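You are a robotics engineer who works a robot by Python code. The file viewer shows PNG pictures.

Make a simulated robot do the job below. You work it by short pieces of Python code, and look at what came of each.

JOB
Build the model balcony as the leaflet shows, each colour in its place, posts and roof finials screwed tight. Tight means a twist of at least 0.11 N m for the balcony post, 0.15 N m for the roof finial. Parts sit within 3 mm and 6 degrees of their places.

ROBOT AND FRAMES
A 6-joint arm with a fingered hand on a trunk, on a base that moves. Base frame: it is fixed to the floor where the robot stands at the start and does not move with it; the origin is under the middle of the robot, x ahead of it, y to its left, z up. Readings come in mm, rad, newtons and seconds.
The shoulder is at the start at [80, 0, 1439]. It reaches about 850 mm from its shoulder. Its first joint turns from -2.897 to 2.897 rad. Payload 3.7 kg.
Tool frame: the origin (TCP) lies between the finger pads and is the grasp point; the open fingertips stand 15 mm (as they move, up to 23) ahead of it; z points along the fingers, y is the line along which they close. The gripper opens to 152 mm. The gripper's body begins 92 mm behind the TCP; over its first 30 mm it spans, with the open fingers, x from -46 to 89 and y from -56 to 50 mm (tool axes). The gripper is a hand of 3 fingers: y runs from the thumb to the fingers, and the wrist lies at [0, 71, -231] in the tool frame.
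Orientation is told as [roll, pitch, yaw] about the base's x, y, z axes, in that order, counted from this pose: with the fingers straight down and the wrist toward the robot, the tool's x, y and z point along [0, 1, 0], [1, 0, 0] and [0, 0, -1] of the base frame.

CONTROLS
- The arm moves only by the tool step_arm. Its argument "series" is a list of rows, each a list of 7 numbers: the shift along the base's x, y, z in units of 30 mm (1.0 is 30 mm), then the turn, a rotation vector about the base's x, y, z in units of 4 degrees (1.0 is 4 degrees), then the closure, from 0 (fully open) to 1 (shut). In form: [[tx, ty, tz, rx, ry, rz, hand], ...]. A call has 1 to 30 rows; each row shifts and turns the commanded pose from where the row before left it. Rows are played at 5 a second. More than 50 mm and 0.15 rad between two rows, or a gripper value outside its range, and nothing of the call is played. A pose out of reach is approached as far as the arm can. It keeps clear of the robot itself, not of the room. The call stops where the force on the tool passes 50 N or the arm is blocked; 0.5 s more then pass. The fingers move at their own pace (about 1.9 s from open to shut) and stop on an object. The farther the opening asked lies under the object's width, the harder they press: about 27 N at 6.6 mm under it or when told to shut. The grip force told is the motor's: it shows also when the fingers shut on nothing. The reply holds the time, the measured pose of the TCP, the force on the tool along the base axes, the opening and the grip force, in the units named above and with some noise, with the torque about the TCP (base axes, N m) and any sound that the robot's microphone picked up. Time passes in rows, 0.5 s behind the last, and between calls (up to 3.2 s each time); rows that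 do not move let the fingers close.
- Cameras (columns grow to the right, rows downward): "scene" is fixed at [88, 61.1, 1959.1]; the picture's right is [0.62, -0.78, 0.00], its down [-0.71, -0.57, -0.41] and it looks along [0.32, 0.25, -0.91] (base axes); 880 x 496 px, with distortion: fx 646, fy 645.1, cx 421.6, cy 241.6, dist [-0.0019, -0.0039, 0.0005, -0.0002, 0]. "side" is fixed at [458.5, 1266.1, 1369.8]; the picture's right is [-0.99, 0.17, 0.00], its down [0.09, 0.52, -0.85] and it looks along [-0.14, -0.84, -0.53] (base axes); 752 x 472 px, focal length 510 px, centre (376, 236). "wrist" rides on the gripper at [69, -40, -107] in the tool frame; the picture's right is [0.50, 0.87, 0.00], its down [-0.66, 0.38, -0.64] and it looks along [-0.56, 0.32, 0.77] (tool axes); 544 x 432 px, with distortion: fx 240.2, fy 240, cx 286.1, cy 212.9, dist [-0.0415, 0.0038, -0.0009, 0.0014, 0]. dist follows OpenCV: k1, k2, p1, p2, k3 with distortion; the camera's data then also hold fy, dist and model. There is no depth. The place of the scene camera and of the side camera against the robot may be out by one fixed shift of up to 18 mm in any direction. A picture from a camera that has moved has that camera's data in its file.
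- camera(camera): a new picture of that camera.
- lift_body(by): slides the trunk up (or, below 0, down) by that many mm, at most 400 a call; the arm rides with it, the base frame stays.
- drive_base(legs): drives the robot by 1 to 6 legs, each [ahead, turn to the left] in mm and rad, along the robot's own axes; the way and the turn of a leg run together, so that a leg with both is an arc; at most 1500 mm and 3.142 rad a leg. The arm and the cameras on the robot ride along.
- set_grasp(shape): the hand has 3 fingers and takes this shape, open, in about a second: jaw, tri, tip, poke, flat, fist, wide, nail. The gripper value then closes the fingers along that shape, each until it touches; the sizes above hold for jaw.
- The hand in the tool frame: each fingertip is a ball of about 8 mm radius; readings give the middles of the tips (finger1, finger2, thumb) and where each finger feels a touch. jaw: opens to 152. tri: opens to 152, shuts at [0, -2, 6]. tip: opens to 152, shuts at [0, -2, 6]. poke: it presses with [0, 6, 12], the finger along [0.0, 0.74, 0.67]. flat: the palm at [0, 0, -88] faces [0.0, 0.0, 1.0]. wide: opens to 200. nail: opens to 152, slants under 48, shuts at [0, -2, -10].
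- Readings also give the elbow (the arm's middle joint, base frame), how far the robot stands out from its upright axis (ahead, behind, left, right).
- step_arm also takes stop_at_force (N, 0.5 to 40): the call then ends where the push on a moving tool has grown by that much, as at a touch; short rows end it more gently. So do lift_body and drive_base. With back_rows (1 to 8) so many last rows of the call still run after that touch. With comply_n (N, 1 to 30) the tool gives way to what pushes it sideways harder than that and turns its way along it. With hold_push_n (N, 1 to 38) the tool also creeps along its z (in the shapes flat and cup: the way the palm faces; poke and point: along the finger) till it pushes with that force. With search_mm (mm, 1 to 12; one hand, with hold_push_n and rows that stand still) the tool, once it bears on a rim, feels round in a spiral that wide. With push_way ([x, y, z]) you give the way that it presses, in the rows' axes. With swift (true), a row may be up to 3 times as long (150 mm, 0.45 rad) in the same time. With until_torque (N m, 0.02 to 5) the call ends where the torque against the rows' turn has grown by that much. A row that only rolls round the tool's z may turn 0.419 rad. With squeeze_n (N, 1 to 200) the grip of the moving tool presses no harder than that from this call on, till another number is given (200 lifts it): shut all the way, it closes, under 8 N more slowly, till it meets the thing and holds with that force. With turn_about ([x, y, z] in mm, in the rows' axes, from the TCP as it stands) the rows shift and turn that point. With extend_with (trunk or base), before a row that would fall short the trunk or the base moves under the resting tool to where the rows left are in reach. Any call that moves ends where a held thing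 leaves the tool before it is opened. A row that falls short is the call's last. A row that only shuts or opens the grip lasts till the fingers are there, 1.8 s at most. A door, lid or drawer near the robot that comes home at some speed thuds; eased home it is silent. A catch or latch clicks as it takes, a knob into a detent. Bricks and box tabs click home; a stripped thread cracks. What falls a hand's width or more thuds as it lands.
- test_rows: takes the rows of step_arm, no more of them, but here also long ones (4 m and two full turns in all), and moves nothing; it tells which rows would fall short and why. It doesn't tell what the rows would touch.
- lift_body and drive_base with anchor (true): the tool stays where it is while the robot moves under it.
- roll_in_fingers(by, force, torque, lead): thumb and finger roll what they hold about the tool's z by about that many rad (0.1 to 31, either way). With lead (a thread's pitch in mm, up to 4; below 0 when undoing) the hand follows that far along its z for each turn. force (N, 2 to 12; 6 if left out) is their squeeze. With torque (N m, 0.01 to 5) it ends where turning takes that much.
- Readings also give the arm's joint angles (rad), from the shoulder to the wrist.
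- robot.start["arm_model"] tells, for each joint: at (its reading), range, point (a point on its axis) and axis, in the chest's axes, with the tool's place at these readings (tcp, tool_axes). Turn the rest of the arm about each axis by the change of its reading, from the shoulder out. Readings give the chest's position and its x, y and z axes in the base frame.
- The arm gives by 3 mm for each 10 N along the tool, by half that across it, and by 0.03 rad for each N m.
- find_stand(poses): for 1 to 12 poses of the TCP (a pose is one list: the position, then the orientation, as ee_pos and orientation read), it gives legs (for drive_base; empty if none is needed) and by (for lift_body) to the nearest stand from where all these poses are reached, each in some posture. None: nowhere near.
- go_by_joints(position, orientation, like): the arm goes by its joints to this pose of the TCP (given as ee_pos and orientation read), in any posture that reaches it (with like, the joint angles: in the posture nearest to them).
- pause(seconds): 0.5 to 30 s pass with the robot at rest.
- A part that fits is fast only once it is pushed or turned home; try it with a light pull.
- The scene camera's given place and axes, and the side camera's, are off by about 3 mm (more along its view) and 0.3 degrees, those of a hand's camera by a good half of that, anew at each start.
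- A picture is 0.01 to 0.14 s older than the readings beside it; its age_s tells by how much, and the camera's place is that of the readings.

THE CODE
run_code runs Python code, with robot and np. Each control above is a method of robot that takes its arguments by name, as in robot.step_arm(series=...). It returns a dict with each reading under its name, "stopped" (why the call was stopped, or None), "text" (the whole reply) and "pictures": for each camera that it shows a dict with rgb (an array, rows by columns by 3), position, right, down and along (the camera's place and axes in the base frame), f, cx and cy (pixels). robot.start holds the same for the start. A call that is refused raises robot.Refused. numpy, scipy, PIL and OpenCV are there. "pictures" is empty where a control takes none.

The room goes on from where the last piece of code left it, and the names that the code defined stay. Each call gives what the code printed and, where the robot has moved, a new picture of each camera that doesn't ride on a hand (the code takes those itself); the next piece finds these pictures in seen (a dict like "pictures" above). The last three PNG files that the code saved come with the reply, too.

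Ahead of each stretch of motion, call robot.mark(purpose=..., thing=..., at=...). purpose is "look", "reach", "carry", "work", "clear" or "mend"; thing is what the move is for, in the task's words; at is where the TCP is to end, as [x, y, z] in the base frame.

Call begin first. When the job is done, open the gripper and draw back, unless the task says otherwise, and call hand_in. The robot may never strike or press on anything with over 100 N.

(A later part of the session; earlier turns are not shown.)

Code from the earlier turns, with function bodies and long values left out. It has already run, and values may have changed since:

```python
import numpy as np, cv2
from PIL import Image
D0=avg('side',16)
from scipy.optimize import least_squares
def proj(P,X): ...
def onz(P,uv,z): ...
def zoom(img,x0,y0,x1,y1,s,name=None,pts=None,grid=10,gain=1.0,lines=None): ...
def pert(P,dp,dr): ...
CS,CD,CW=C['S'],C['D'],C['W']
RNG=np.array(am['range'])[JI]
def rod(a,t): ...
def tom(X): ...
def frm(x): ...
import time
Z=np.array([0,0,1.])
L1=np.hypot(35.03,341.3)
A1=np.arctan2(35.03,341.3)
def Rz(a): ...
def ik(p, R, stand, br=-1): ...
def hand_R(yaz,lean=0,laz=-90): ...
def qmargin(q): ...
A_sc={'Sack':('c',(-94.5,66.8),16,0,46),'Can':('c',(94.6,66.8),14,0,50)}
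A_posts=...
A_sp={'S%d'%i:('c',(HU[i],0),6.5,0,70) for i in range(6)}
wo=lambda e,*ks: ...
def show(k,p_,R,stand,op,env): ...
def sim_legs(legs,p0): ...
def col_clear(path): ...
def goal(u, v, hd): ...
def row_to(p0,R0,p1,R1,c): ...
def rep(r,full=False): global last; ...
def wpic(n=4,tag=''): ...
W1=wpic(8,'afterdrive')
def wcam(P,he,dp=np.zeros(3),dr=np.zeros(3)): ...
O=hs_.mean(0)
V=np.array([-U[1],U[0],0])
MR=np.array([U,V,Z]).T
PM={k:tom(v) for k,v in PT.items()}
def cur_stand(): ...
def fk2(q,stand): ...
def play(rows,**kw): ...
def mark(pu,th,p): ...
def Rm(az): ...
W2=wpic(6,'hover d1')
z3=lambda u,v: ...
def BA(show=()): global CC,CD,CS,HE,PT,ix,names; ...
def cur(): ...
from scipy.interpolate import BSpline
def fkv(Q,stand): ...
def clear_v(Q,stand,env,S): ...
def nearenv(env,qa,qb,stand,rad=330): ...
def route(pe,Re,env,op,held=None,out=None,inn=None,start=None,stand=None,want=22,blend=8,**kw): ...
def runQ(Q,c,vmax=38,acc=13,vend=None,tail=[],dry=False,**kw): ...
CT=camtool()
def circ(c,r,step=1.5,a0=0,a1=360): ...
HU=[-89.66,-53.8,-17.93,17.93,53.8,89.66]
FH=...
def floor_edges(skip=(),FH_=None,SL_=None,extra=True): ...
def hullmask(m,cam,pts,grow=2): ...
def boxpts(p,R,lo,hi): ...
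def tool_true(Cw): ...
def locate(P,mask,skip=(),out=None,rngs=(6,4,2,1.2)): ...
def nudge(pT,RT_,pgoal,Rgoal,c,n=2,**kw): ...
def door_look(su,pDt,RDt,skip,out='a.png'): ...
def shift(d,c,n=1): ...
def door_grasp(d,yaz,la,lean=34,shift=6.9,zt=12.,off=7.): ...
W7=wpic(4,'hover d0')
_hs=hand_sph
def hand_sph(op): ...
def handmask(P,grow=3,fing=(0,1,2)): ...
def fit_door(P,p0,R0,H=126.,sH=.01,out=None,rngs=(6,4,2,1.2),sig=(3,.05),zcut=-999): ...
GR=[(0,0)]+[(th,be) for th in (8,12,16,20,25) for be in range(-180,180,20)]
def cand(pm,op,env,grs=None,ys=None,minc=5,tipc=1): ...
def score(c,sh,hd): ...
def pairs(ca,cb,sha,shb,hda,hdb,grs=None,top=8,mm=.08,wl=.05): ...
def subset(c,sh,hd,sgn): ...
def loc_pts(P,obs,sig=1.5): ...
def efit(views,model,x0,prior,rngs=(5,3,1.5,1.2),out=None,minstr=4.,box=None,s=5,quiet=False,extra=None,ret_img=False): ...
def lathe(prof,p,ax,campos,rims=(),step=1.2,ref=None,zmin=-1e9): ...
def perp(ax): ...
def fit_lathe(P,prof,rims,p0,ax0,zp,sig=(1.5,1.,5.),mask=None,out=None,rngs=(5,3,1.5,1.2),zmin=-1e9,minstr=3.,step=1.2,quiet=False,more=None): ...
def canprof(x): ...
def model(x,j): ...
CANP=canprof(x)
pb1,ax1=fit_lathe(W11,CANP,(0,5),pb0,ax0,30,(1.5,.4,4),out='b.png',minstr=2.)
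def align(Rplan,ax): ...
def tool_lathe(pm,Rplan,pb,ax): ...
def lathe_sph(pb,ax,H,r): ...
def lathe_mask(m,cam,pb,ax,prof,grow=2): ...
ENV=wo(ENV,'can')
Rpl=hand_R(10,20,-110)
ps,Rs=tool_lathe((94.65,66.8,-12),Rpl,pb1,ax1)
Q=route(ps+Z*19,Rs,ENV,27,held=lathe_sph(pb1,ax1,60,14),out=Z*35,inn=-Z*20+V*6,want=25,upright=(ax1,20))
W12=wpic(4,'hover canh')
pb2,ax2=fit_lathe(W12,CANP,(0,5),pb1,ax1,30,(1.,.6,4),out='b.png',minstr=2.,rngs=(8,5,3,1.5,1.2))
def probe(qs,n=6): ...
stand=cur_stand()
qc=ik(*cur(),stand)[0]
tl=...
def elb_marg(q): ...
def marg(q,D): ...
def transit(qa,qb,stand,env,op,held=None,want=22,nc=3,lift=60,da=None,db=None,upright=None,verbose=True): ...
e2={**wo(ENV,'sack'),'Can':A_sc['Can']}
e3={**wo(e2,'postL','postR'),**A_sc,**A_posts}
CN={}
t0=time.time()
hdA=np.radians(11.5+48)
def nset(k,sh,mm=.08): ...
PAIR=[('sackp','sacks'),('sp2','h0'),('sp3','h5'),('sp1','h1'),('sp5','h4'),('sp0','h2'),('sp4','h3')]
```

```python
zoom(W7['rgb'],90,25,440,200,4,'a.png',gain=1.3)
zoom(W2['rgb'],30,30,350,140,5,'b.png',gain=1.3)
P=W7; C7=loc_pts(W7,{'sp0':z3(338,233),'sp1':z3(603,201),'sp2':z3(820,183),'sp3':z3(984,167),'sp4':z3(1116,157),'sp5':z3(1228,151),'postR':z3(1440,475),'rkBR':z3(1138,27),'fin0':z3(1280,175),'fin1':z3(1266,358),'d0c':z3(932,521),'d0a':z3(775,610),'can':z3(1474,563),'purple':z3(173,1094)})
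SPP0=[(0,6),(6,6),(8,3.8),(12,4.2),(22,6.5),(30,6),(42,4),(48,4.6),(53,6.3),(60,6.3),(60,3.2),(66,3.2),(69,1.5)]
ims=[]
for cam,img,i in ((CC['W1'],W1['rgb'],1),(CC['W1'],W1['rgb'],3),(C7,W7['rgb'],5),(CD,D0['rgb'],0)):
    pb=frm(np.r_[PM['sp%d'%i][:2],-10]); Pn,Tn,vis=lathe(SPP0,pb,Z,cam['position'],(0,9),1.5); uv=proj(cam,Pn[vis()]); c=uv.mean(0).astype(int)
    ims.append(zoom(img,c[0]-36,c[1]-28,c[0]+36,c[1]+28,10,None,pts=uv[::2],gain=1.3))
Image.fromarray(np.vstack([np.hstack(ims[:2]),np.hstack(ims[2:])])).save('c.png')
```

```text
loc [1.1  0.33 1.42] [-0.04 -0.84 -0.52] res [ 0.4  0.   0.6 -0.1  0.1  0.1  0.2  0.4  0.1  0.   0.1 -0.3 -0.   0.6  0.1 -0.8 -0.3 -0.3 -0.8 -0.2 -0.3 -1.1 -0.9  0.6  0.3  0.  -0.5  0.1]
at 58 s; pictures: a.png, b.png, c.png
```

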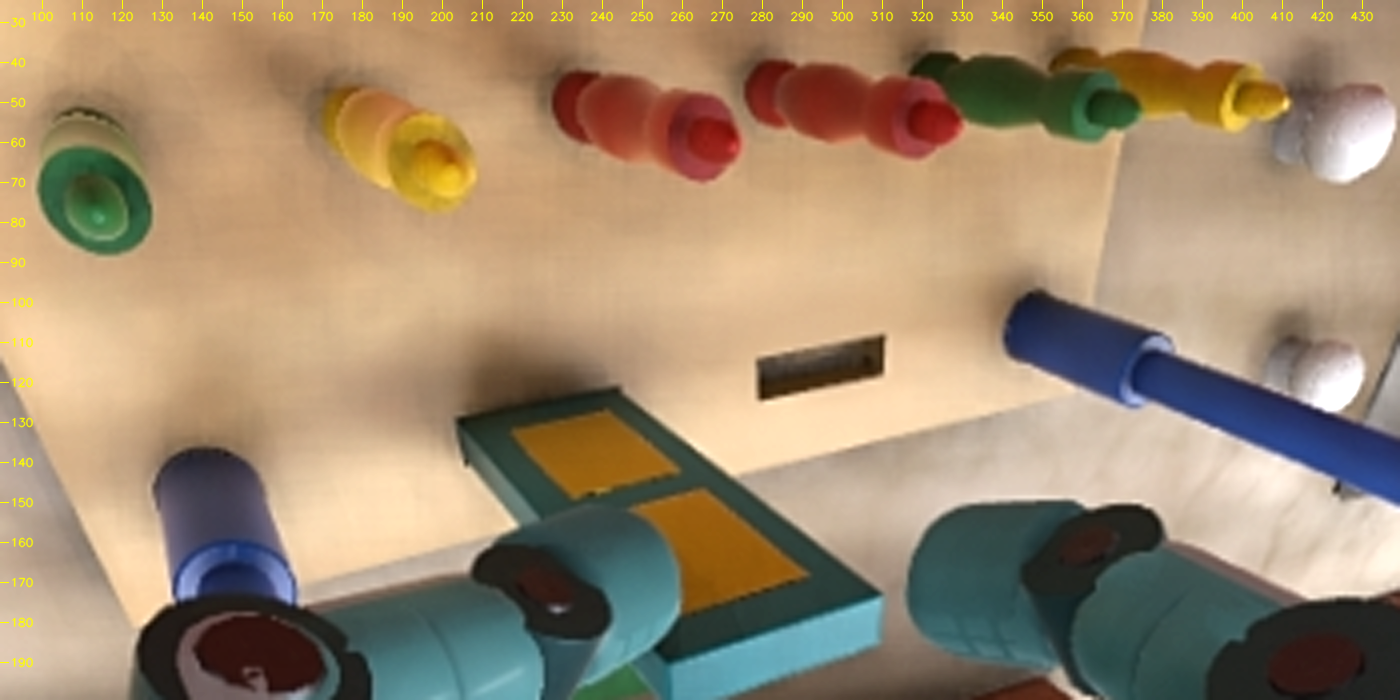

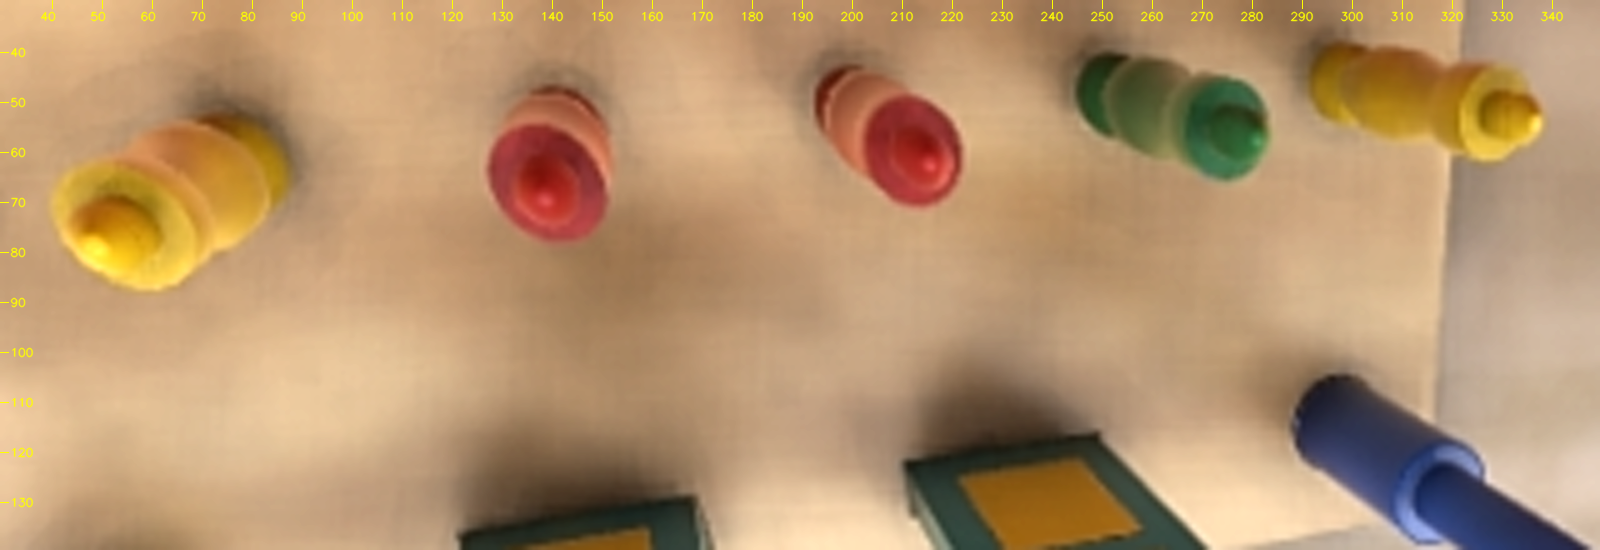

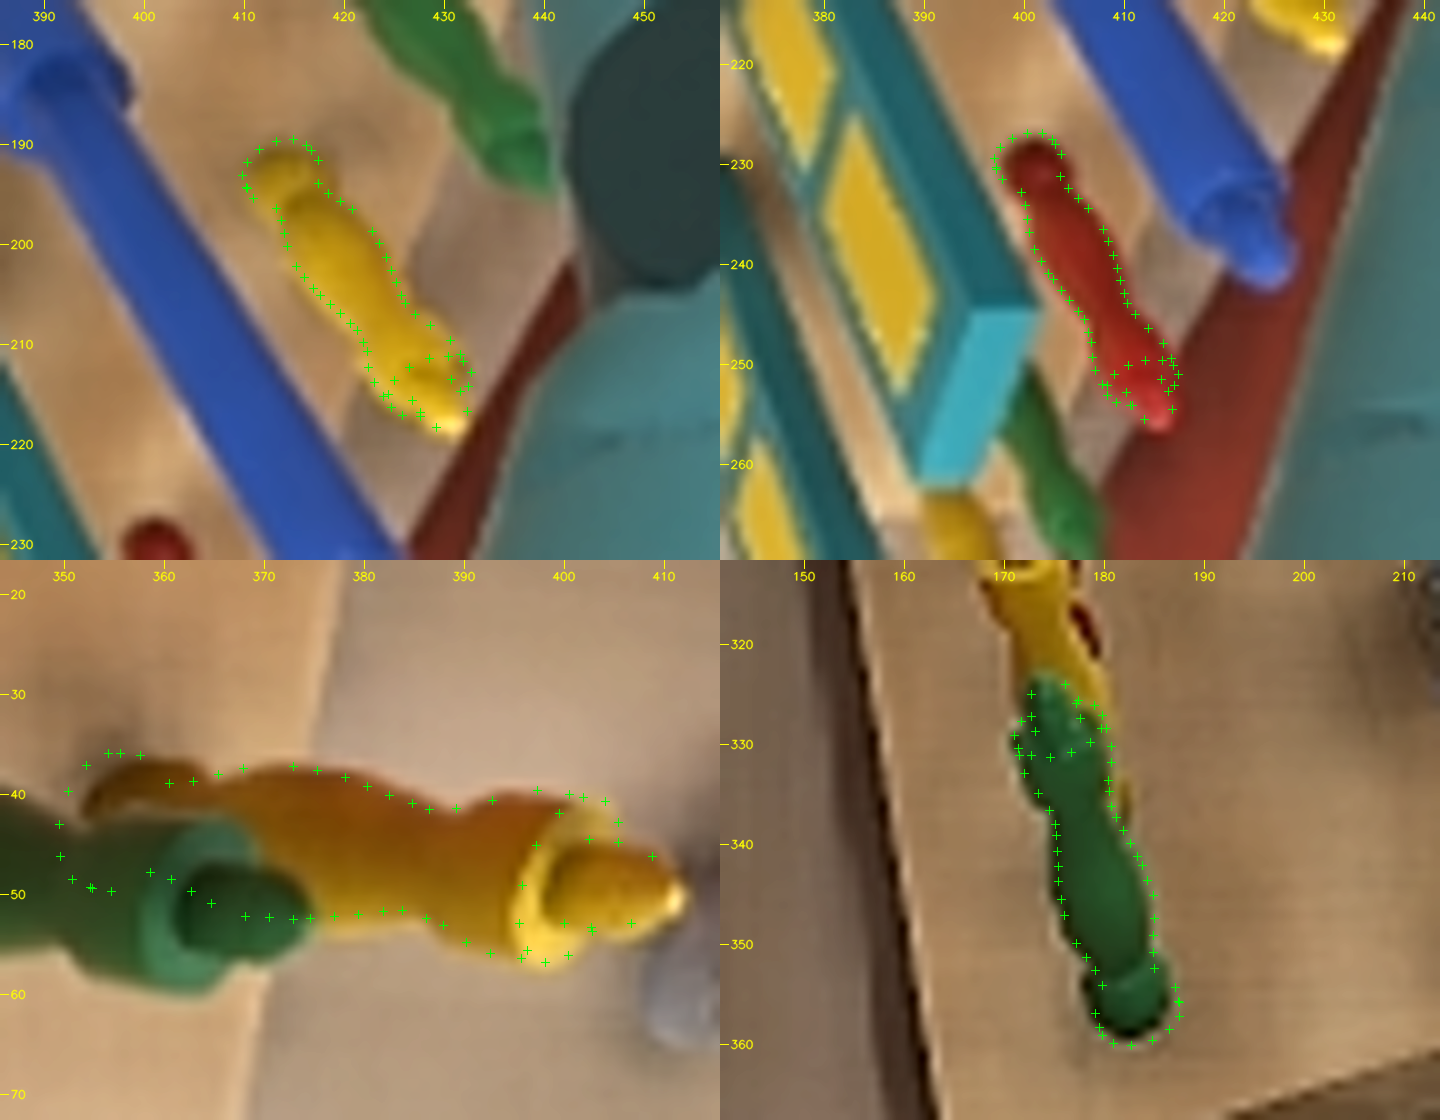

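```python
_hs2=hand_sph
def hand_sph(op):
    S,T=_hs(op); S=S.copy(); add=[]
    for j,az in enumerate((30,150,270)):
        e=np.array([np.cos(np.radians(az)),np.sin(np.radians(az)),0]); k=S[j*13+3]; add.append(list(k[:3]+e*2.2+[0,0,2.2])+[10.3])
    return np.vstack([S,add]),T+['fing']*3
def sp_obs(name,u,v,z0): return {name:('c',(u,v),6.4,z0,z0+60),name+'pin':('c',(u,v),3.3,z0+60,z0+69)}
ENV={k:v for k,v in ENV.items() if not k.startswith('sp')}
for i in range(6): ENV.update(sp_obs('sp%d'%i,*PM['sp%d'%i][:2],-10))
A_sp={}
for i in range(6): A_sp.update(sp_obs('S%d'%i,HU[i],0,-1))
A_posts={'PL':('c',(-134.4,0),6.8,0,161),'PR':('c',(134.4,0),6.8,0,161),'PLt':('c',(-134.4,0),3.6,161,171),'PRt':('c',(134.4,0),3.6,161,171),'PLc':('c',(-134.4,0),10.5,0,60),'PRc':('c',(134.4,0),10.5,0,60)}
e2={**wo(ENV,'sack'),'Can':A_sc['Can']}; e3={**wo(e2,'postL','postR'),**A_sc,**A_posts}
ORDER=[(2,0),(3,5),(1,1),(5,4),(0,2),(4,3)]
er=dict(e3)
for a,b in ORDER:
    er=wo(er,'sp%d'%a,'sp%dpin'%a)
    CN['sp%d'%a]=cand(np.r_[PM['sp%d'%a][:2],44],21,er,minc=3.5); CN['h%d'%b]=cand((HU[b],0,53),17,er,minc=3.5)
    er.update({k:v for k,v in A_sp.items() if k[1]==str(b)})
CN['pLp']=cand(np.r_[PM['postL'][:2],75],26,wo(e2,'postL'),GR[:1]);CN['pRp']=cand(np.r_[PM['postR'][:2],75],26,wo(e2,'postR'),GR[:1])
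CN['pLs']=cand((-134.4,0,96),26,e2,GR[:1]);CN['pRs']=cand((134.4,0,96),26,e2,GR[:1])
CN['cans']=cand((94.65,66.8,18),34,ENV,[(20,-120)],minc=4)
print({k:len(v['idx']) for k,v in CN.items()})
hdA=np.radians(11.5+52)
for z in (1430,1400,1370):
    print('z',z)
    for v in (-160,-185,-205):
        row=[]
        for u in (-40,-10,20):
            sh=frm([u,v,z-O[2]]); s=''
            for a,b in PAIR:
                A_,B_=nset(a,sh)[0],nset(b,sh)[0]; x=(len(A_[0]&B_[0])>0)+2*(len(A_[1]&B_[1])>0); s+='-AB*'[x]
            s+=' '+','.join('%d|%d'%tuple(nset(k,sh)[1]) for k in('pLp','pLs','pRp','pRs','cans')); row.append(s)
        print(v,' ; '.join(row))
```

```text
{'sackp': 2806, 'sacks': 94, 'sp0': 1461, 'h0': 739, 'sp1': 888, 'h1': 1293, 'sp2': 548, 'h2': 1418, 'sp3': 837, 'h3': 261, 'sp4': 1056, 'h4': 1290, 'sp5': 646, 'h5': 739, 'pLp': 36, 'pRp': 31, 'pLs': 36, 'pRs': 36, 'cans': 10}
z 1430
-160 *A***** 10|10,1|0,8|8,8|8,2|0 ; BA**A** 9|9,2|1,9|8,8|8,2|0 ; -A*AA** 9|9,3|3,8|9,7|8,3|0
-185 BA****B 7|8,3|1,6|6,8|8,2|0 ; -A****B 7|7,4|3,7|7,7|8,3|0 ; -A*A*** 7|7,4|4,7|7,8|8,3|0
-205 -A**-*B 7|7,5|3,4|4,8|9,3|0 ; -A*A-A* 6|6,5|4,5|5,8|8,3|0 ; -ABA--* 5|5,6|6,5|5,8|8,3|0
z 1400
-160 ******* 11|12,1|0,9|9,7|7,1|0 ; ******* 11|11,1|0,10|10,7|7,1|0 ; ***A*** 11|11,3|2,10|11,7|7,2|0
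-185 *A****B 9|10,3|1,7|7,7|7,1|0 ; BA***** 9|9,3|2,8|8,7|7,1|0 ; BA***A* 8|8,4|4,8|9,7|7,2|0
-205 BA***** 7|8,4|2,6|6,8|8,1|0 ; BA**A** 7|7,5|3,7|6,7|7,2|0 ; -A*A*** 7|6,6|6,7|7,8|7,2|0
z 1370
-160 ******* 9|10,0|0,11|11,6|6,0|0 ; ******* 10|10,1|1,11|10,6|6,0|0 ; ******B 11|10,2|2,10|11,6|6,1|0
-185 ******* 11|11,2|1,9|9,6|6,0|0 ; ******* 10|10,3|2,10|9,6|6,0|0 ; ******B 10|9,5|4,10|10,6|6,1|0
-205 ******* 9|9,4|2,7|7,7|6,0|0 ; *A***** 9|9,5|4,8|7,6|6,1|0 ; B****** 8|8,6|6,8|8,6|7,1|0
at 58 s; pictures: none, as the robot has not moved
```

```python
gA=goal(12,-200,52)
for z in (1385,):
    stA=(frm([12,-200,z-O[2]]),gA[2])
    for yaz in (-10,0,10,20,30):
        ps,Rs=tool_lathe((94.65,66.8,-12),hand_R(yaz,20,yaz-120),pb1,ax1); show('can %d'%yaz,tom(ps),Rs,stA,34,ENV); show('   hover',tom(ps+Z*20),Rs,stA,28,ENV)
    pairs(CN['sackp'],CN['sacks'],stA[0],stA[0],gA[2],gA[2],mm=.05)
bp=np.array(last['chest position'][:2]+[cur_stand()[1]])
mk2=lambda x:[[x[0],x[1]],[x[2],gA[2]-bp[2]-x[1]]]
s=least_squares(lambda x:np.r_[sim_legs(mk2(x),bp)[-1,:2]-gA[:2],(x[1]-.7)*3],[-60,.7,70]); legsA=mk2(s.x); path=sim_legs(legsA,bp); print(legsA,col_clear(path),path[-1],gA)
```

```text
can -10 [ 1.4  -0.23  1.91  0.61 -1.61  1.2 ] 410 [(-16.8, 'wall', 'cam'), (-2.7, 'D1', 'fing'), (3.6, 'floor', 'fing')]
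       hover [ 1.4  -0.23  1.99  0.61 -1.68  1.24] 393 [(-16.8, 'wall', 'cam'), (-2.5, 'D1', 'fing'), (24.1, 'floor', 'fing')]
       can 0 [ 1.44 -0.2   1.88  0.61 -1.74  1.03] 416 [(-6.3, 'wall', 'cam'), (3.6, 'floor', 'fing'), (5.5, 'D1', 'fing')]
       hover [ 1.44 -0.2   1.96  0.62 -1.8   1.07] 399 [(-6.3, 'wall', 'cam'), (6.7, 'D1', 'fing'), (24.1, 'floor', 'fing')]
      can 10 [ 1.47 -0.16  1.85  0.6  -1.85  0.86] 422 [(3.6, 'floor', 'fing'), (5.3, 'wall', 'cam'), (12.5, 'D1', 'fing')]
       hover [ 1.47 -0.16  1.93  0.61 -1.92  0.91] 406 [(5.3, 'wall', 'cam'), (13.4, 'D1', 'fing'), (24.1, 'floor', 'fing')]
      can 20 [ 1.48 -0.13  1.82  0.57 -1.96  0.7 ] 430 [(3.6, 'floor', 'fing'), (5.6, 'wall', 'fing'), (17.3, 'D1', 'cam')]
       hover [ 1.48 -0.12  1.89  0.59 -2.02  0.75] 414 [(6.4, 'wall', 'fing'), (20.5, 'D1', 'fing'), (24.1, 'floor', 'fing')]
      can 30 [ 1.48 -0.09  1.78  0.52 -2.05  0.53] 438 [(3.6, 'floor', 'fing'), (5.0, 'wall', 'fing'), (18.1, 'D1', 'cam')]
       hover [ 1.48 -0.09  1.85  0.54 -2.12  0.58] 422 [(5.9, 'wall', 'fing'), (24.1, 'floor', 'fing'), (27.7, 'D1', 'fing')]
   -0.02 (12, 20) -80 -130 19.2 8.2 0.07 0.33 [ 0.29  0.56  0.71 -0.64 -0.5  -2.23] [ 0.12 -0.18  1.8  -0.89 -1.49 -1.61]
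   -0.1 (16, 0) -80 -130 19.9 8.7 0.07 0.44 [ 0.24  0.54  0.71 -0.91 -0.52 -2.01] [ 0.05 -0.13  1.71 -0.98 -1.57 -1.59]
   -0.1 (12, 0) -70 -140 21.1 8.8 0.08 0.32 [ 0.3   0.55  0.73 -0.49 -0.44 -2.53] [ 0.11 -0.07  1.69 -0.91 -1.68 -1.54]
   -0.21 (12, 40) -80 -130 18.0 6.7 0.07 0.24 [ 0.33  0.57  0.72 -0.47 -0.48 -2.36] [ 0.16 -0.22  1.84 -0.84 -1.42 -1.6 ]
   -0.22 (16, 20) -90 -120 17.4 6.5 0.06 0.16 [ 0.24  0.55  0.7  -0.95 -0.6  -1.81] [ 0.09 -0.25  1.83 -0.94 -1.32 -1.64]
   -0.27 (20, 0) -80 -110 18.6 7.6 0.08 0.12 [ 0.23  0.5   0.75 -1.06 -0.5  -1.87] [ 0.02 -0.27  1.8  -1.03 -1.26 -1.71]
   -0.27 (12, -20) -60 -140 17.8 8.2 0.08 0.29 [ 0.31  0.55  0.73 -0.28 -0.41 -2.89] [ 0.12 -0.02  1.64 -0.9  -1.72 -1.6 ]
   -0.44 (16, -20) -70 -130 17.4 6.2 0.07 0.38 [ 0.25  0.54  0.71 -0.79 -0.46 -2.29] [ 0.06 -0.07  1.66 -0.96 -1.63 -1.67]
[[np.float64(-64.49089663390976), np.float64(0.7)], [np.float64(39.07592825135357), np.float64(0.7041878524541891)]] 56.375988050118266 [114.26 321.26   1.11] [114.26 321.26   1.11]
at 58 s; pictures: none, as the robot has not moved
```

```python
ps,Rs=tool_lathe((94.65,66.8,-12),hand_R(13,20,13-120),pb1,ax1)
mark('carry','milk can',ps)
rep(robot.lift_body(by=82)); stand=cur_stand(); stA=(np.r_[frm([12,-200,0])[:2],stand[0][2]],gA[2])
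pp,Rp=tool_lathe((105,0,42),hand_R(-15,20,-135),pb1,ax1); qpre=ik(pp,Rp,stA)[0]; print(qpre)
pe,Re=fk2(qpre,stand); print(tom(pe))
held=lathe_sph(pb1,ax1,60,13)
def drive_clear(q,legs,env,op,held=None):
    stand=cur_stand(); bp=np.array(last['chest position'][:2]+[stand[1]]); path=sim_legs(legs,bp); S=hand_sph(op)[0]; S=S if held is None else np.vstack([S,held])
    d=[clear_v(q[None],(np.array([x+80*np.cos(h),y+80*np.sin(h),stand[0][2]]),h),env,S)[0][0] for x,y,h in path]
    return round(min(d),1),round(col_clear(path),1)
print(drive_clear(qpre,legsA,ENV,27,held))
Q=route(pe,Re,ENV,27,held=held,want=30,upright=(ax1,20),lift=20)
r=runQ(Q,1.,vmax=36,acc=11,squeeze_n=12)
if isinstance(r,dict) and not r['stopped'] and drive_clear(ik(*cur(),cur_stand())[0],legsA,ENV,27,held)[0]>20:
    rep(robot.drive_base(legs=[[float(a),float(b)] for a,b in legsA])); print(tom(cur_stand()[0]),np.degrees(cur_stand()[1])-11.5,last['fingertips'])
    W12=wpic(4,'after drive'); zoom(W12['rgb'],0,0,544,432,3,'a.png',grid=20)
    pb2,ax2=fit_lathe(W12,CANP,(0,5),pb1,ax1,30,(1.,.6,4),out='b.png',minstr=2.,rngs=(8,5,3,1.5,1.2)); print(pb2-pb1,np.degrees(np.arccos(ax1@ax2)))
```

```text
t 59.6 m [679.39  58.72  90.53] F [0.1, 0.7, -1.3] T [-0.02, 0.01, 0.03] w 25.0 g 9.5 stop None
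    ['touch: [[14.4, 7.1, 3.9], [-10.6, 6.0, 8.1], [-0.6, -15.1, 5.9]]']
[ 1.62 -0.38  2.21  0.63 -1.8   1.18]
[ 353.67 -205.18   77.21]
(np.float64(38.4), np.float64(56.1))
  clear: [(29.9, 'orange', 'held', 0.22), (43.0, 'roof', 'held', 0.41), (44.7, 'orange', 'fing', 0.28), (59.6, 'roof', 'fing', 0.43), (61.5, 'table', 'held', 0.56), (81.3, 'table', 'fing', 0.56)]
  q min [ 0.74 -0.38  0.88  0.51 -1.8   1.18] max [ 1.62  0.67  2.21  0.63 -1.22  1.54] margin 0.20
  length 423 top 88
15 rows: every row is in reach
t 63.1 m [ 353.71 -204.12   80.63] F [0.7, 0.8, -1.2] T [0.0, 0.01, -0.01] w 25.2 g 12.1 stop None
    ['touch: [[13.7, 7.2, 3.6], [-10.8, 6.2, 5.7], [-0.3, -15.7, 6.4]]', "joints allow a turn about the tool's z of: [1.396, -0.349]"]
t 67.8 m [99.09 -1.21 80.83] F [0.0, 0.3, -0.5] T [-0.01, -0.01, 0.0] w 25.0 g 12.2 stop None
    ['touch: [[13.7, 7.8, 4.5], [-11.5, 6.5, 6.2], [0.4, -14.4, 6.0]]']
[  10.73 -203.22  605.53] 52.89329139207457 [[18.3, 10.8, 4.3], [-16.4, 8.9, 6.0], [-0.1, -20.1, 5.7]]
  efit n 104 med 0.14 inl 0.94 x [-0.08 -0.04 -0.03  2.02  2.67] sd [0.08 0.05 0.15 0.09 0.07]
[1.39 1.06 0.54] 3.3406220833414824
at 68 s; pictures: scene, side, a.png, b.png
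```

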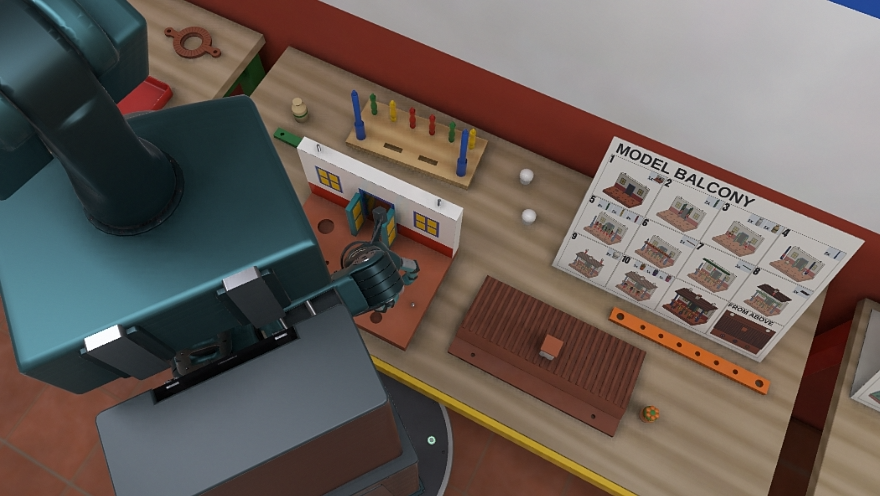

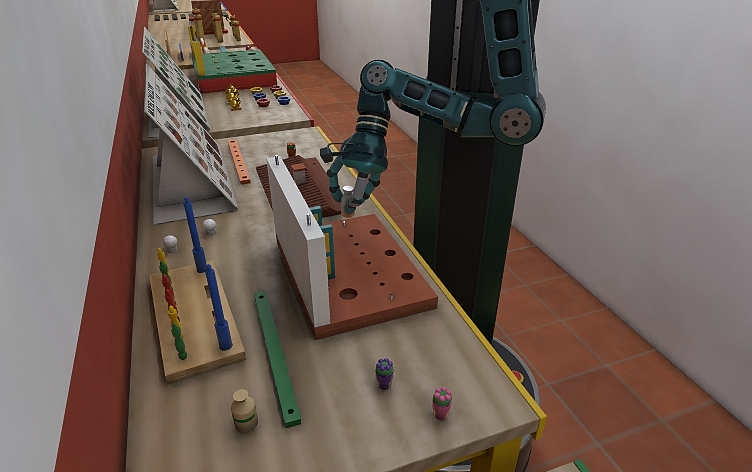

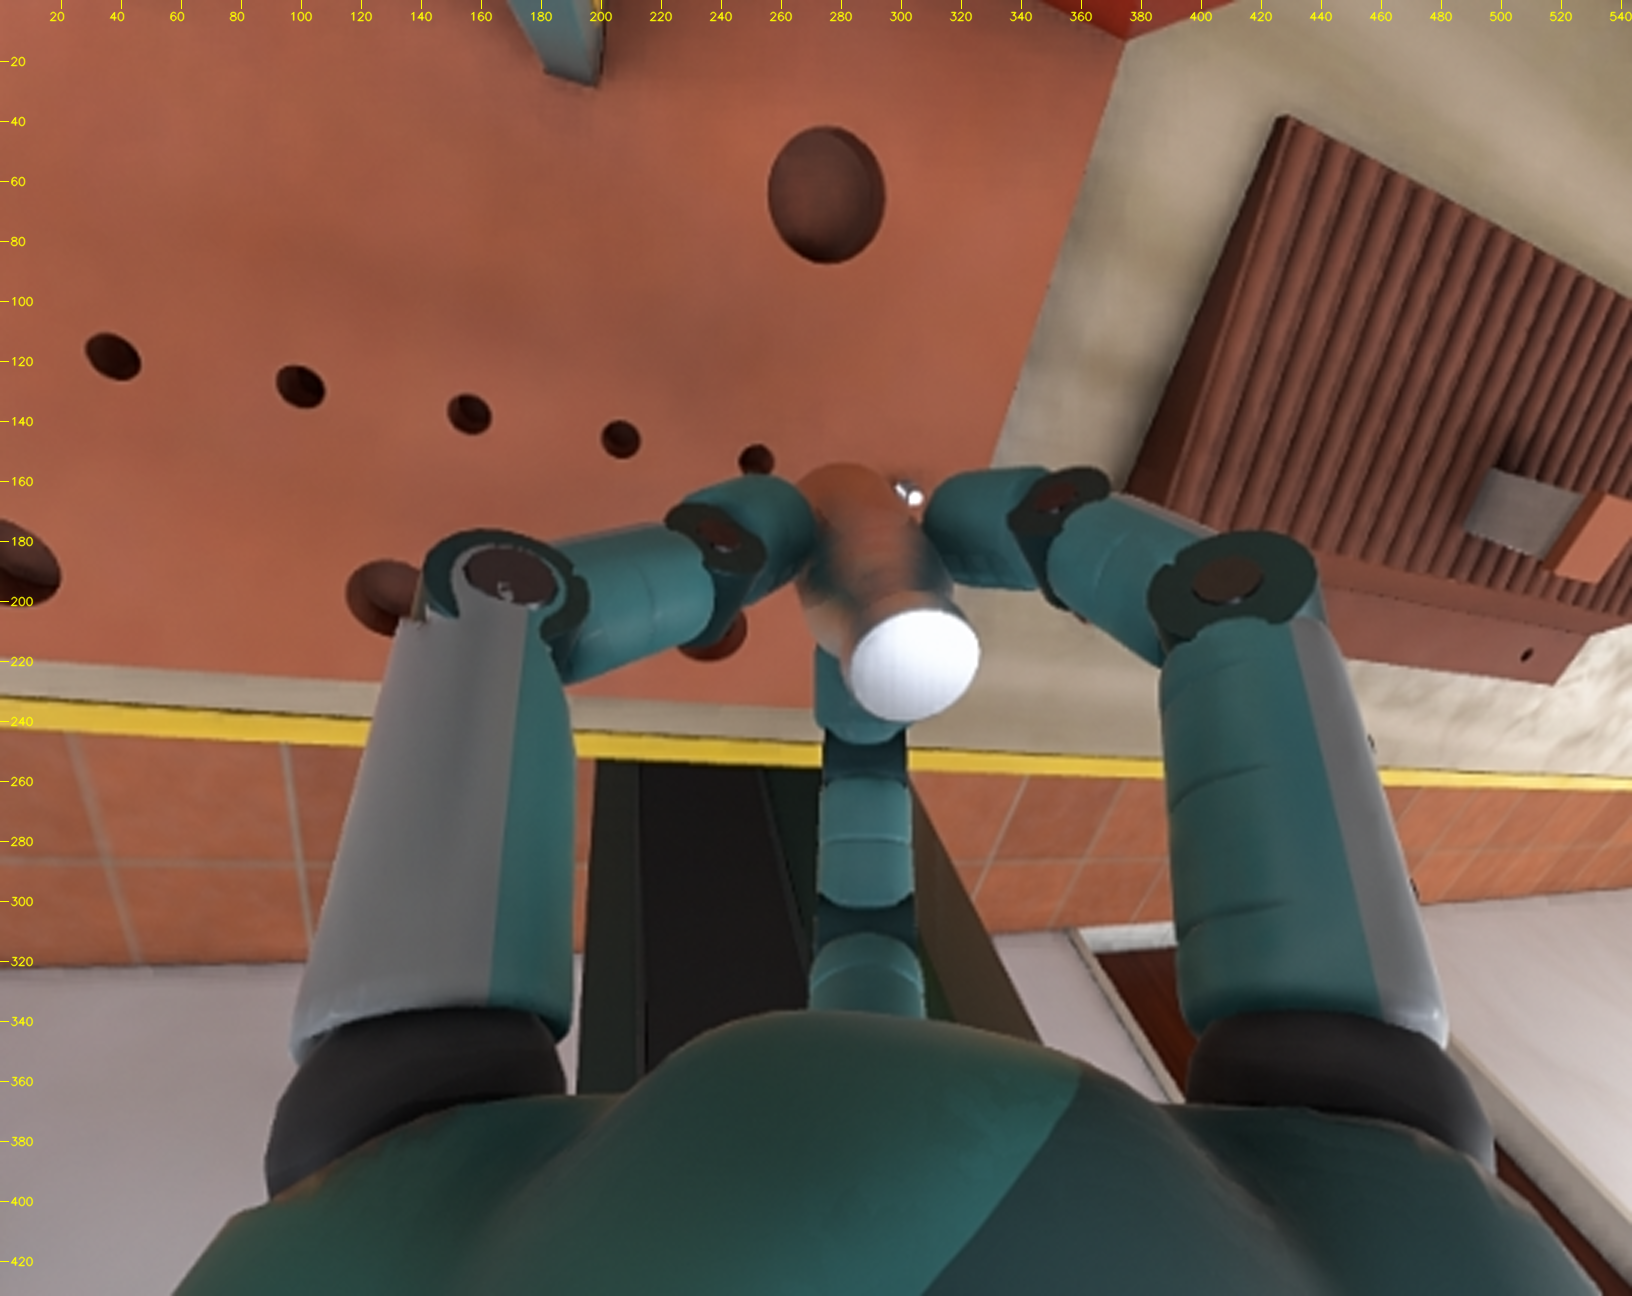

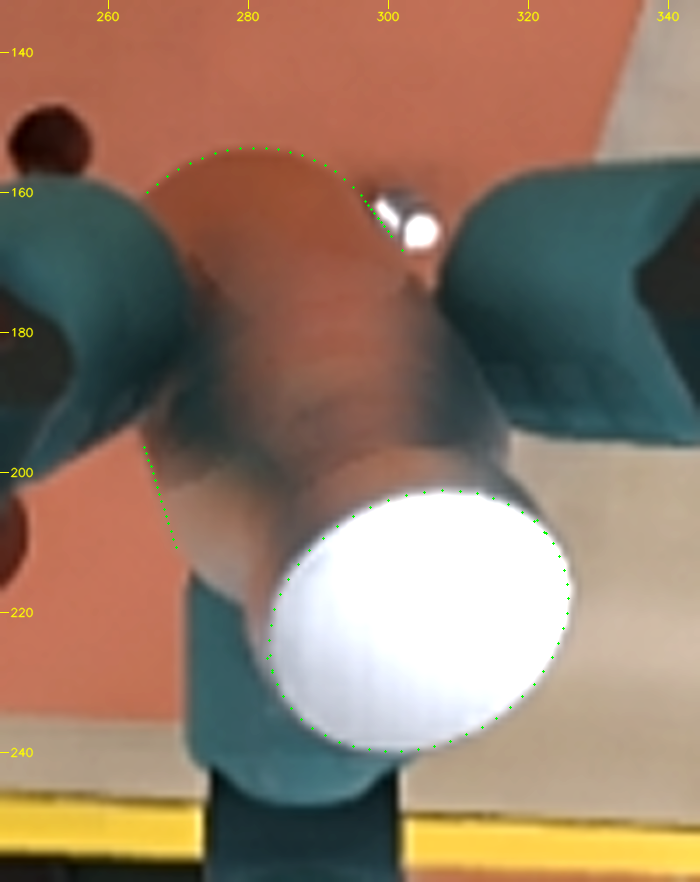

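```python
m=lathe_mask(handmask(W12),CT,pb2,ax2,CANP); cam0=wcam(W12,HE)
def model(x,j):
    F={k:list(v) for k,v in FH.items()}; F['canh']=[94.65+x[6],66.8+x[7],14.6+x[8]]
    P,T=floor_edges(('slotR','slotL'),F); return frm(P),T@MR.T,pert(cam0,x[:3],x[3:6]/1000)
x=efit([(W12['f32'],m)],model,np.zeros(9),[2,2,2,1.5,1.5,1.5,.5,.5,1],(6,4,2,1.2)); C12=pert(cam0,x[:3],x[3:6]/1000)
FH['canh'][2]=14.6+x[8]; print('stud top',tom(onz(C12,z3(914.5,497),O[2]+8.6)))
print('lean',np.degrees(np.arccos(-ax2[2])))
for yaz in (5,10,15,20,25,30,35):
    ps,Rs=tool_lathe((94.65,66.8,-12),hand_R(yaz,15,yaz-120),pb2,ax2); show('can %d'%yaz,tom(ps),Rs,cur_stand(),32,ENV); show('   hover',tom(ps+Z*17),Rs,cur_stand(),26,ENV)
```

```text
efit n 184 med 0.07 inl 0.99 x [ 1.25 -0.04  1.65  0.21  0.23 -0.01  0.06 -0.03 -0.08] sd [0.23 0.22 0.15 0.99 1.19 0.48 0.09 0.09 0.04]
stud top [134.56   0.09   8.6 ]
lean 14.886397132692819
       can 5 [ 1.47 -0.13  1.8   0.61 -1.83  0.97] 433 [(-7.1, 'wall', 'cam'), (4.4, 'floor', 'fing'), (9.1, 'D1', 'fing')]
       hover [ 1.47 -0.13  1.87  0.63 -1.88  1.01] 420 [(-7.1, 'wall', 'cam'), (10.2, 'D1', 'fing'), (21.8, 'floor', 'fing')]
      can 10 [ 1.47 -0.11  1.78  0.6  -1.88  0.89] 437 [(-1.4, 'wall', 'cam'), (4.4, 'floor', 'fing'), (12.5, 'D1', 'fing')]
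       hover [ 1.47 -0.11  1.85  0.61 -1.94  0.93] 423 [(-1.4, 'wall', 'cam'), (13.6, 'D1', 'fing'), (21.8, 'floor', 'fing')]
      can 15 [ 1.48 -0.09  1.77  0.58 -1.93  0.81] 441 [(3.2, 'wall', 'fing'), (4.4, 'floor', 'fing'), (16.1, 'D1', 'fing')]
       hover [ 1.48 -0.09  1.83  0.6  -1.99  0.85] 427 [(4.2, 'wall', 'fing'), (16.9, 'D1', 'fing'), (21.8, 'floor', 'fing')]
      can 20 [ 1.48 -0.08  1.75  0.56 -1.98  0.73] 444 [(2.4, 'wall', 'fing'), (4.4, 'floor', 'fing'), (16.9, 'D1', 'cam')]
       hover [ 1.48 -0.08  1.81  0.58 -2.03  0.77] 431 [(3.4, 'wall', 'fing'), (20.3, 'D1', 'fing'), (21.8, 'floor', 'fing')]
      can 25 [ 1.48 -0.06  1.73  0.54 -2.03  0.65] 448 [(1.9, 'wall', 'fing'), (4.4, 'floor', 'fing'), (17.3, 'D1', 'cam')]
       hover [ 1.48 -0.06  1.79  0.55 -2.08  0.69] 435 [(3.0, 'wall', 'fing'), (21.8, 'floor', 'fing'), (23.8, 'D1', 'fing')]
      can 30 [ 1.48 -0.04  1.71  0.51 -2.07  0.57] 452 [(1.8, 'wall', 'fing'), (4.4, 'floor', 'fing'), (17.6, 'D1', 'cam')]
       hover [ 1.48 -0.04  1.78  0.53 -2.12  0.61] 439 [(2.8, 'wall', 'fing'), (21.8, 'floor', 'fing'), (27.3, 'D1', 'fing')]
      can 35 [ 1.47 -0.02  1.69  0.47 -2.1   0.49] 456 [(1.9, 'wall', 'fing'), (4.4, 'floor', 'fing'), (18.1, 'D1', 'cam')]
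       hover [ 1.47 -0.02  1.76  0.49 -2.16  0.52] 443 [(2.9, 'wall', 'fing'), (21.8, 'floor', 'fing'), (30.8, 'D1', 'fing')]
at 68 s; pictures: none, as the robot has not moved
```

```python
def tool_lathe(pm,Rplan,pb,ax,tilt=0,taz=-90):
    R=align(Rplan,ax)
    if tilt: R=rod(np.cross(Z,MR@Rm(taz)),np.radians(tilt))@R
    return frm(pm)-R@pb,R
def lathe_look(prof,rims,pb,ax,zp,skip,out='a.png',sig=(.6,.5,2),zmin=-1e9,extra_mask=None,minstr=2.5,rngs=(4,2.5,1.5,1.2),step=1.2):
    P=wpic(5); a_,b_=fit_lathe(P,prof,rims,pb,ax,zp,sig,out=out,minstr=minstr,rngs=rngs,zmin=zmin,step=step)
    m=lathe_mask(handmask(P),CT,a_,b_,prof,1); cam0=wcam(P,HE)
    for k,ob in ENV.items():
        if k[0] in 'DSPCR' and k not in('Roof',):
            if ob[0]=='b': pts=boxpts(np.array(ob[1],float),Rz(ob[3]),-np.array(ob[2]),np.array(ob[2]))
            else: pts=np.vstack([circ((ob[1][0],ob[1][1],z),ob[2],3)[0] for z in (ob[3],ob[4])])
            hullmask(m,cam0,frm(pts),3)
    Cw=locate(P,m,skip); pT,RT_=tool_true(Cw)
    bot=tom(pT+RT_@a_); print('  bottom',bot,'tilt deg',np.degrees((RT_@b_)@MR)[:2],'tcp',tom(pT))
    return a_,b_,pT,RT_,bot,Cw,P
pT,RT_=tool_true(C12); off=pT-cur()[0]
ph,Rh=tool_lathe((94.65,66.0,5),hand_R(14,15,-106),pb2,ax2,2.5); show('hover',tom(ph),Rh,cur_stand(),26,ENV)
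Q=route(ph-off,Rh,ENV,26,held=lathe_sph(pb2,ax2,60,12),want=12,lift=0); runQ(Q,1.,vmax=24,acc=7)
pb3,ax3,pT,RT_,bot,Cw,P=lathe_look(CANP,(0,5),pb2,ax2,30,('slotR','slotL','canh'))
```

```text
hover [ 1.5  -0.13  1.86  0.61 -1.95  0.82] 422 [(9.1, 'wall', 'fing'), (18.4, 'D1', 'fing'), (21.1, 'floor', 'fing')]
  clear: [(-0.0, 'floor', 'held', 1.0), (10.3, 'wall', 'fing', 1.0), (17.2, 'wall', 'cam', 0.84), (19.2, 'D1', 'fing', 1.0), (19.5, 'floor', 'fing', 1.0), (26.0, 'table', 'held', 1.0)]
  q min [ 1.5  -0.38  1.85  0.61 -1.95  0.82] max [ 1.62 -0.13  2.21  0.63 -1.81  1.18] margin 0.06
  length 76 top 79
7 rows: every row is in reach
t 69.8 m [92.48 61.45 40.63] F [-1.0, -0.3, -0.7] T [0.0, 0.01, 0.02] w 25.1 g 12.0 stop None
    ['touch: [[14.4, 8.2, 4.5], [-11.5, 6.6, 7.2], [0.0, -14.5, 6.0]]', "joints allow a turn about the tool's z of: [1.92, 0.0]"]
  efit n 106 med 0.12 inl 0.97 x [-0.15  0.08 -0.22 -1.01 -0.72] sd [0.07 0.05 0.15 0.1  0.06]
  efit n 94 med 0.07 inl 1.00 x [ 0.69  0.7   1.01  0.66 -0.15  1.89] sd [0.17 0.25 0.18 1.23 1.07 0.72]
  bottom [92.79 64.69  4.39] tilt deg [ 0.72 -1.47] tcp [91.81 61.63 39.89]
at 70 s; pictures: scene, side, a.png
```

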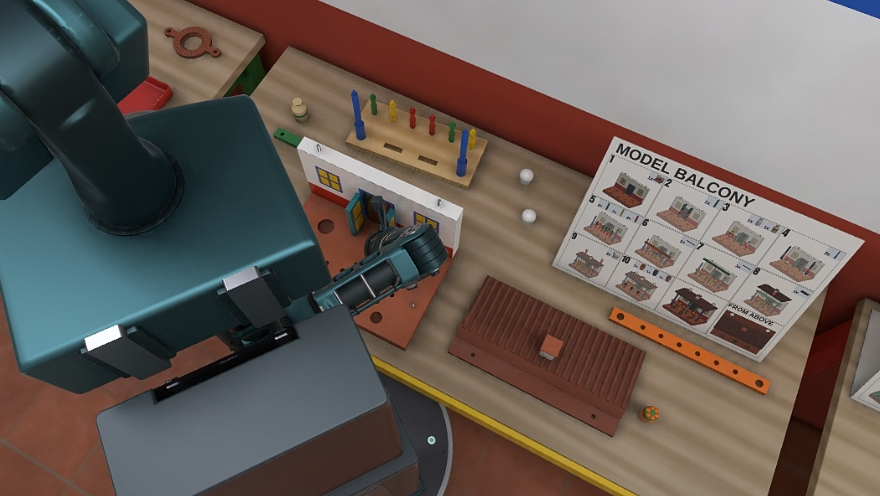

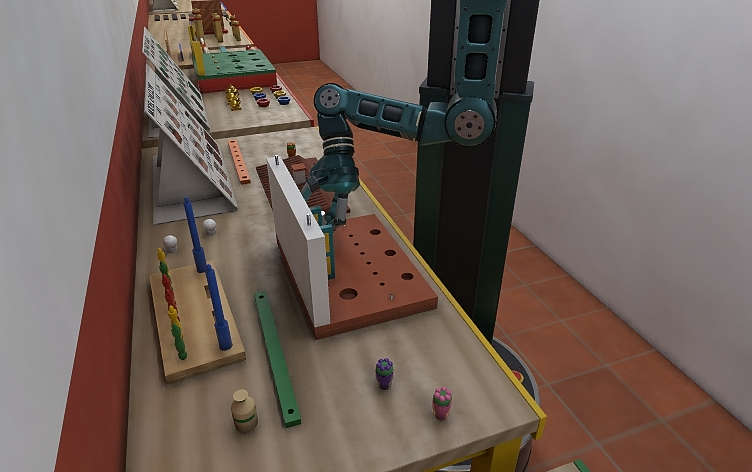

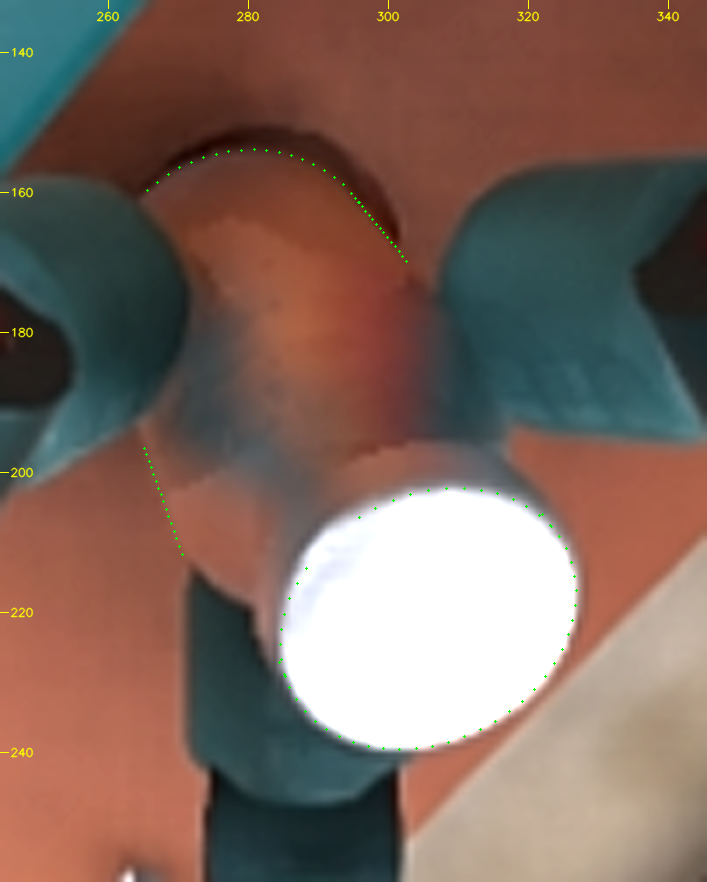

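```python
def insert(target,prof,rims,pb,ax,zp,skip,bot,depth=12,F=4,tol=1.2,hz=2.5,**kw):
    err=np.array([target[0]-bot[0],target[1]-bot[1],0])
    if np.linalg.norm(err)>tol:
        play(shift(MR@err+Z*min(0,hz-bot[2]),1.,2))
        pb,ax,pT,RT_,bot,Cw,P=lathe_look(prof,rims,pb,ax,zp,skip,**kw); err=np.array([target[0]-bot[0],target[1]-bot[1],0])
        if np.linalg.norm(err)>1.6: print('still off',err); return None
    z0=np.array(last['ee_pos']); d=bot[2]+depth+5.5
    r=play(shift(MR@err-Z*.8,1.)+shift(-Z*d,1.,int(d/2.4)),stop_at_force=F)
    print('  went down',z0[2]-last['ee_pos'][2],'expected',bot[2]+depth)
    return pb,ax
mark('work','milk can',frm([93,63,24]))
o=insert((94.65,66.7),CANP,(0,5),pb3,ax3,30,('slotR','slotL','canh'),bot)
pb3,ax3,pT,RT_,bot,Cw,P=lathe_look(CANP,(0,5),*o,30,('slotR','slotL','canh'),'b.png',zmin=14)
```

```text
t 70.7 m [95.45 64.01 37.73] F [0.5, 0.1, -1.5] T [0.02, 0.02, -0.01] w 25.2 g 11.9 stop None
    ['touch: [[13.6, 7.7, 4.6], [-10.7, 6.8, 6.8], [0.3, -13.3, 5.6]]', "joints allow a turn about the tool's z of: [1.92, -0.175]"]
  efit n 106 med 0.17 inl 0.93 x [ 0.01  0.09 -0.13 -0.15 -0.22] sd [0.08 0.06 0.15 0.1  0.07]
  efit n 96 med 0.08 inl 1.00 x [ 0.13  0.99  1.03 -0.22 -1.02  0.19] sd [0.16 0.25 0.18 1.22 1.04 0.72]
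  bottom [95.54 67.21  2.33] tilt deg [ 0.85 -1.25] tcp [94.6  64.36 37.95]
t 73.0 m [94.44 63.6  24.03] F [0.1, 0.0, 0.9] T [0.0, 0.01, -0.03] w 24.7 g 12.1 stop stopped in row 9: the force on the tool changed by as much as was asked; the commanded pose now lies on the row's line, as far along as the tool got
    ['touch: [[14.2, 7.2, 4.4], [-10.9, 5.6, 7.2], [-0.1, -14.2, 6.4]]', "joints allow a turn about the tool's z of: [1.92, -0.175]", "stopped in row 9: the force on the tool changed by as much as was asked; the commanded pose now lies on the row's line, as far along as the tool got"]
  went down 13.699999999999932 expected 14.327732185685932
  efit n 77 med 0.14 inl 0.96 x [-0.43  0.29 -0.02  1.01 -0.34] sd [0.14 0.13 0.16 0.21 0.18]
  efit n 96 med 0.08 inl 1.00 x [-0.05  1.45  2.51  0.53 -0.34  1.11] sd [0.14 0.22 0.16 1.16 0.96 0.7 ]
  bottom [ 95.92  65.9  -11.86] tilt deg [-0.19 -1.17] tcp [93.96 63.26 23.81]
at 73 s; pictures: scene, side, a.png, b.png
```

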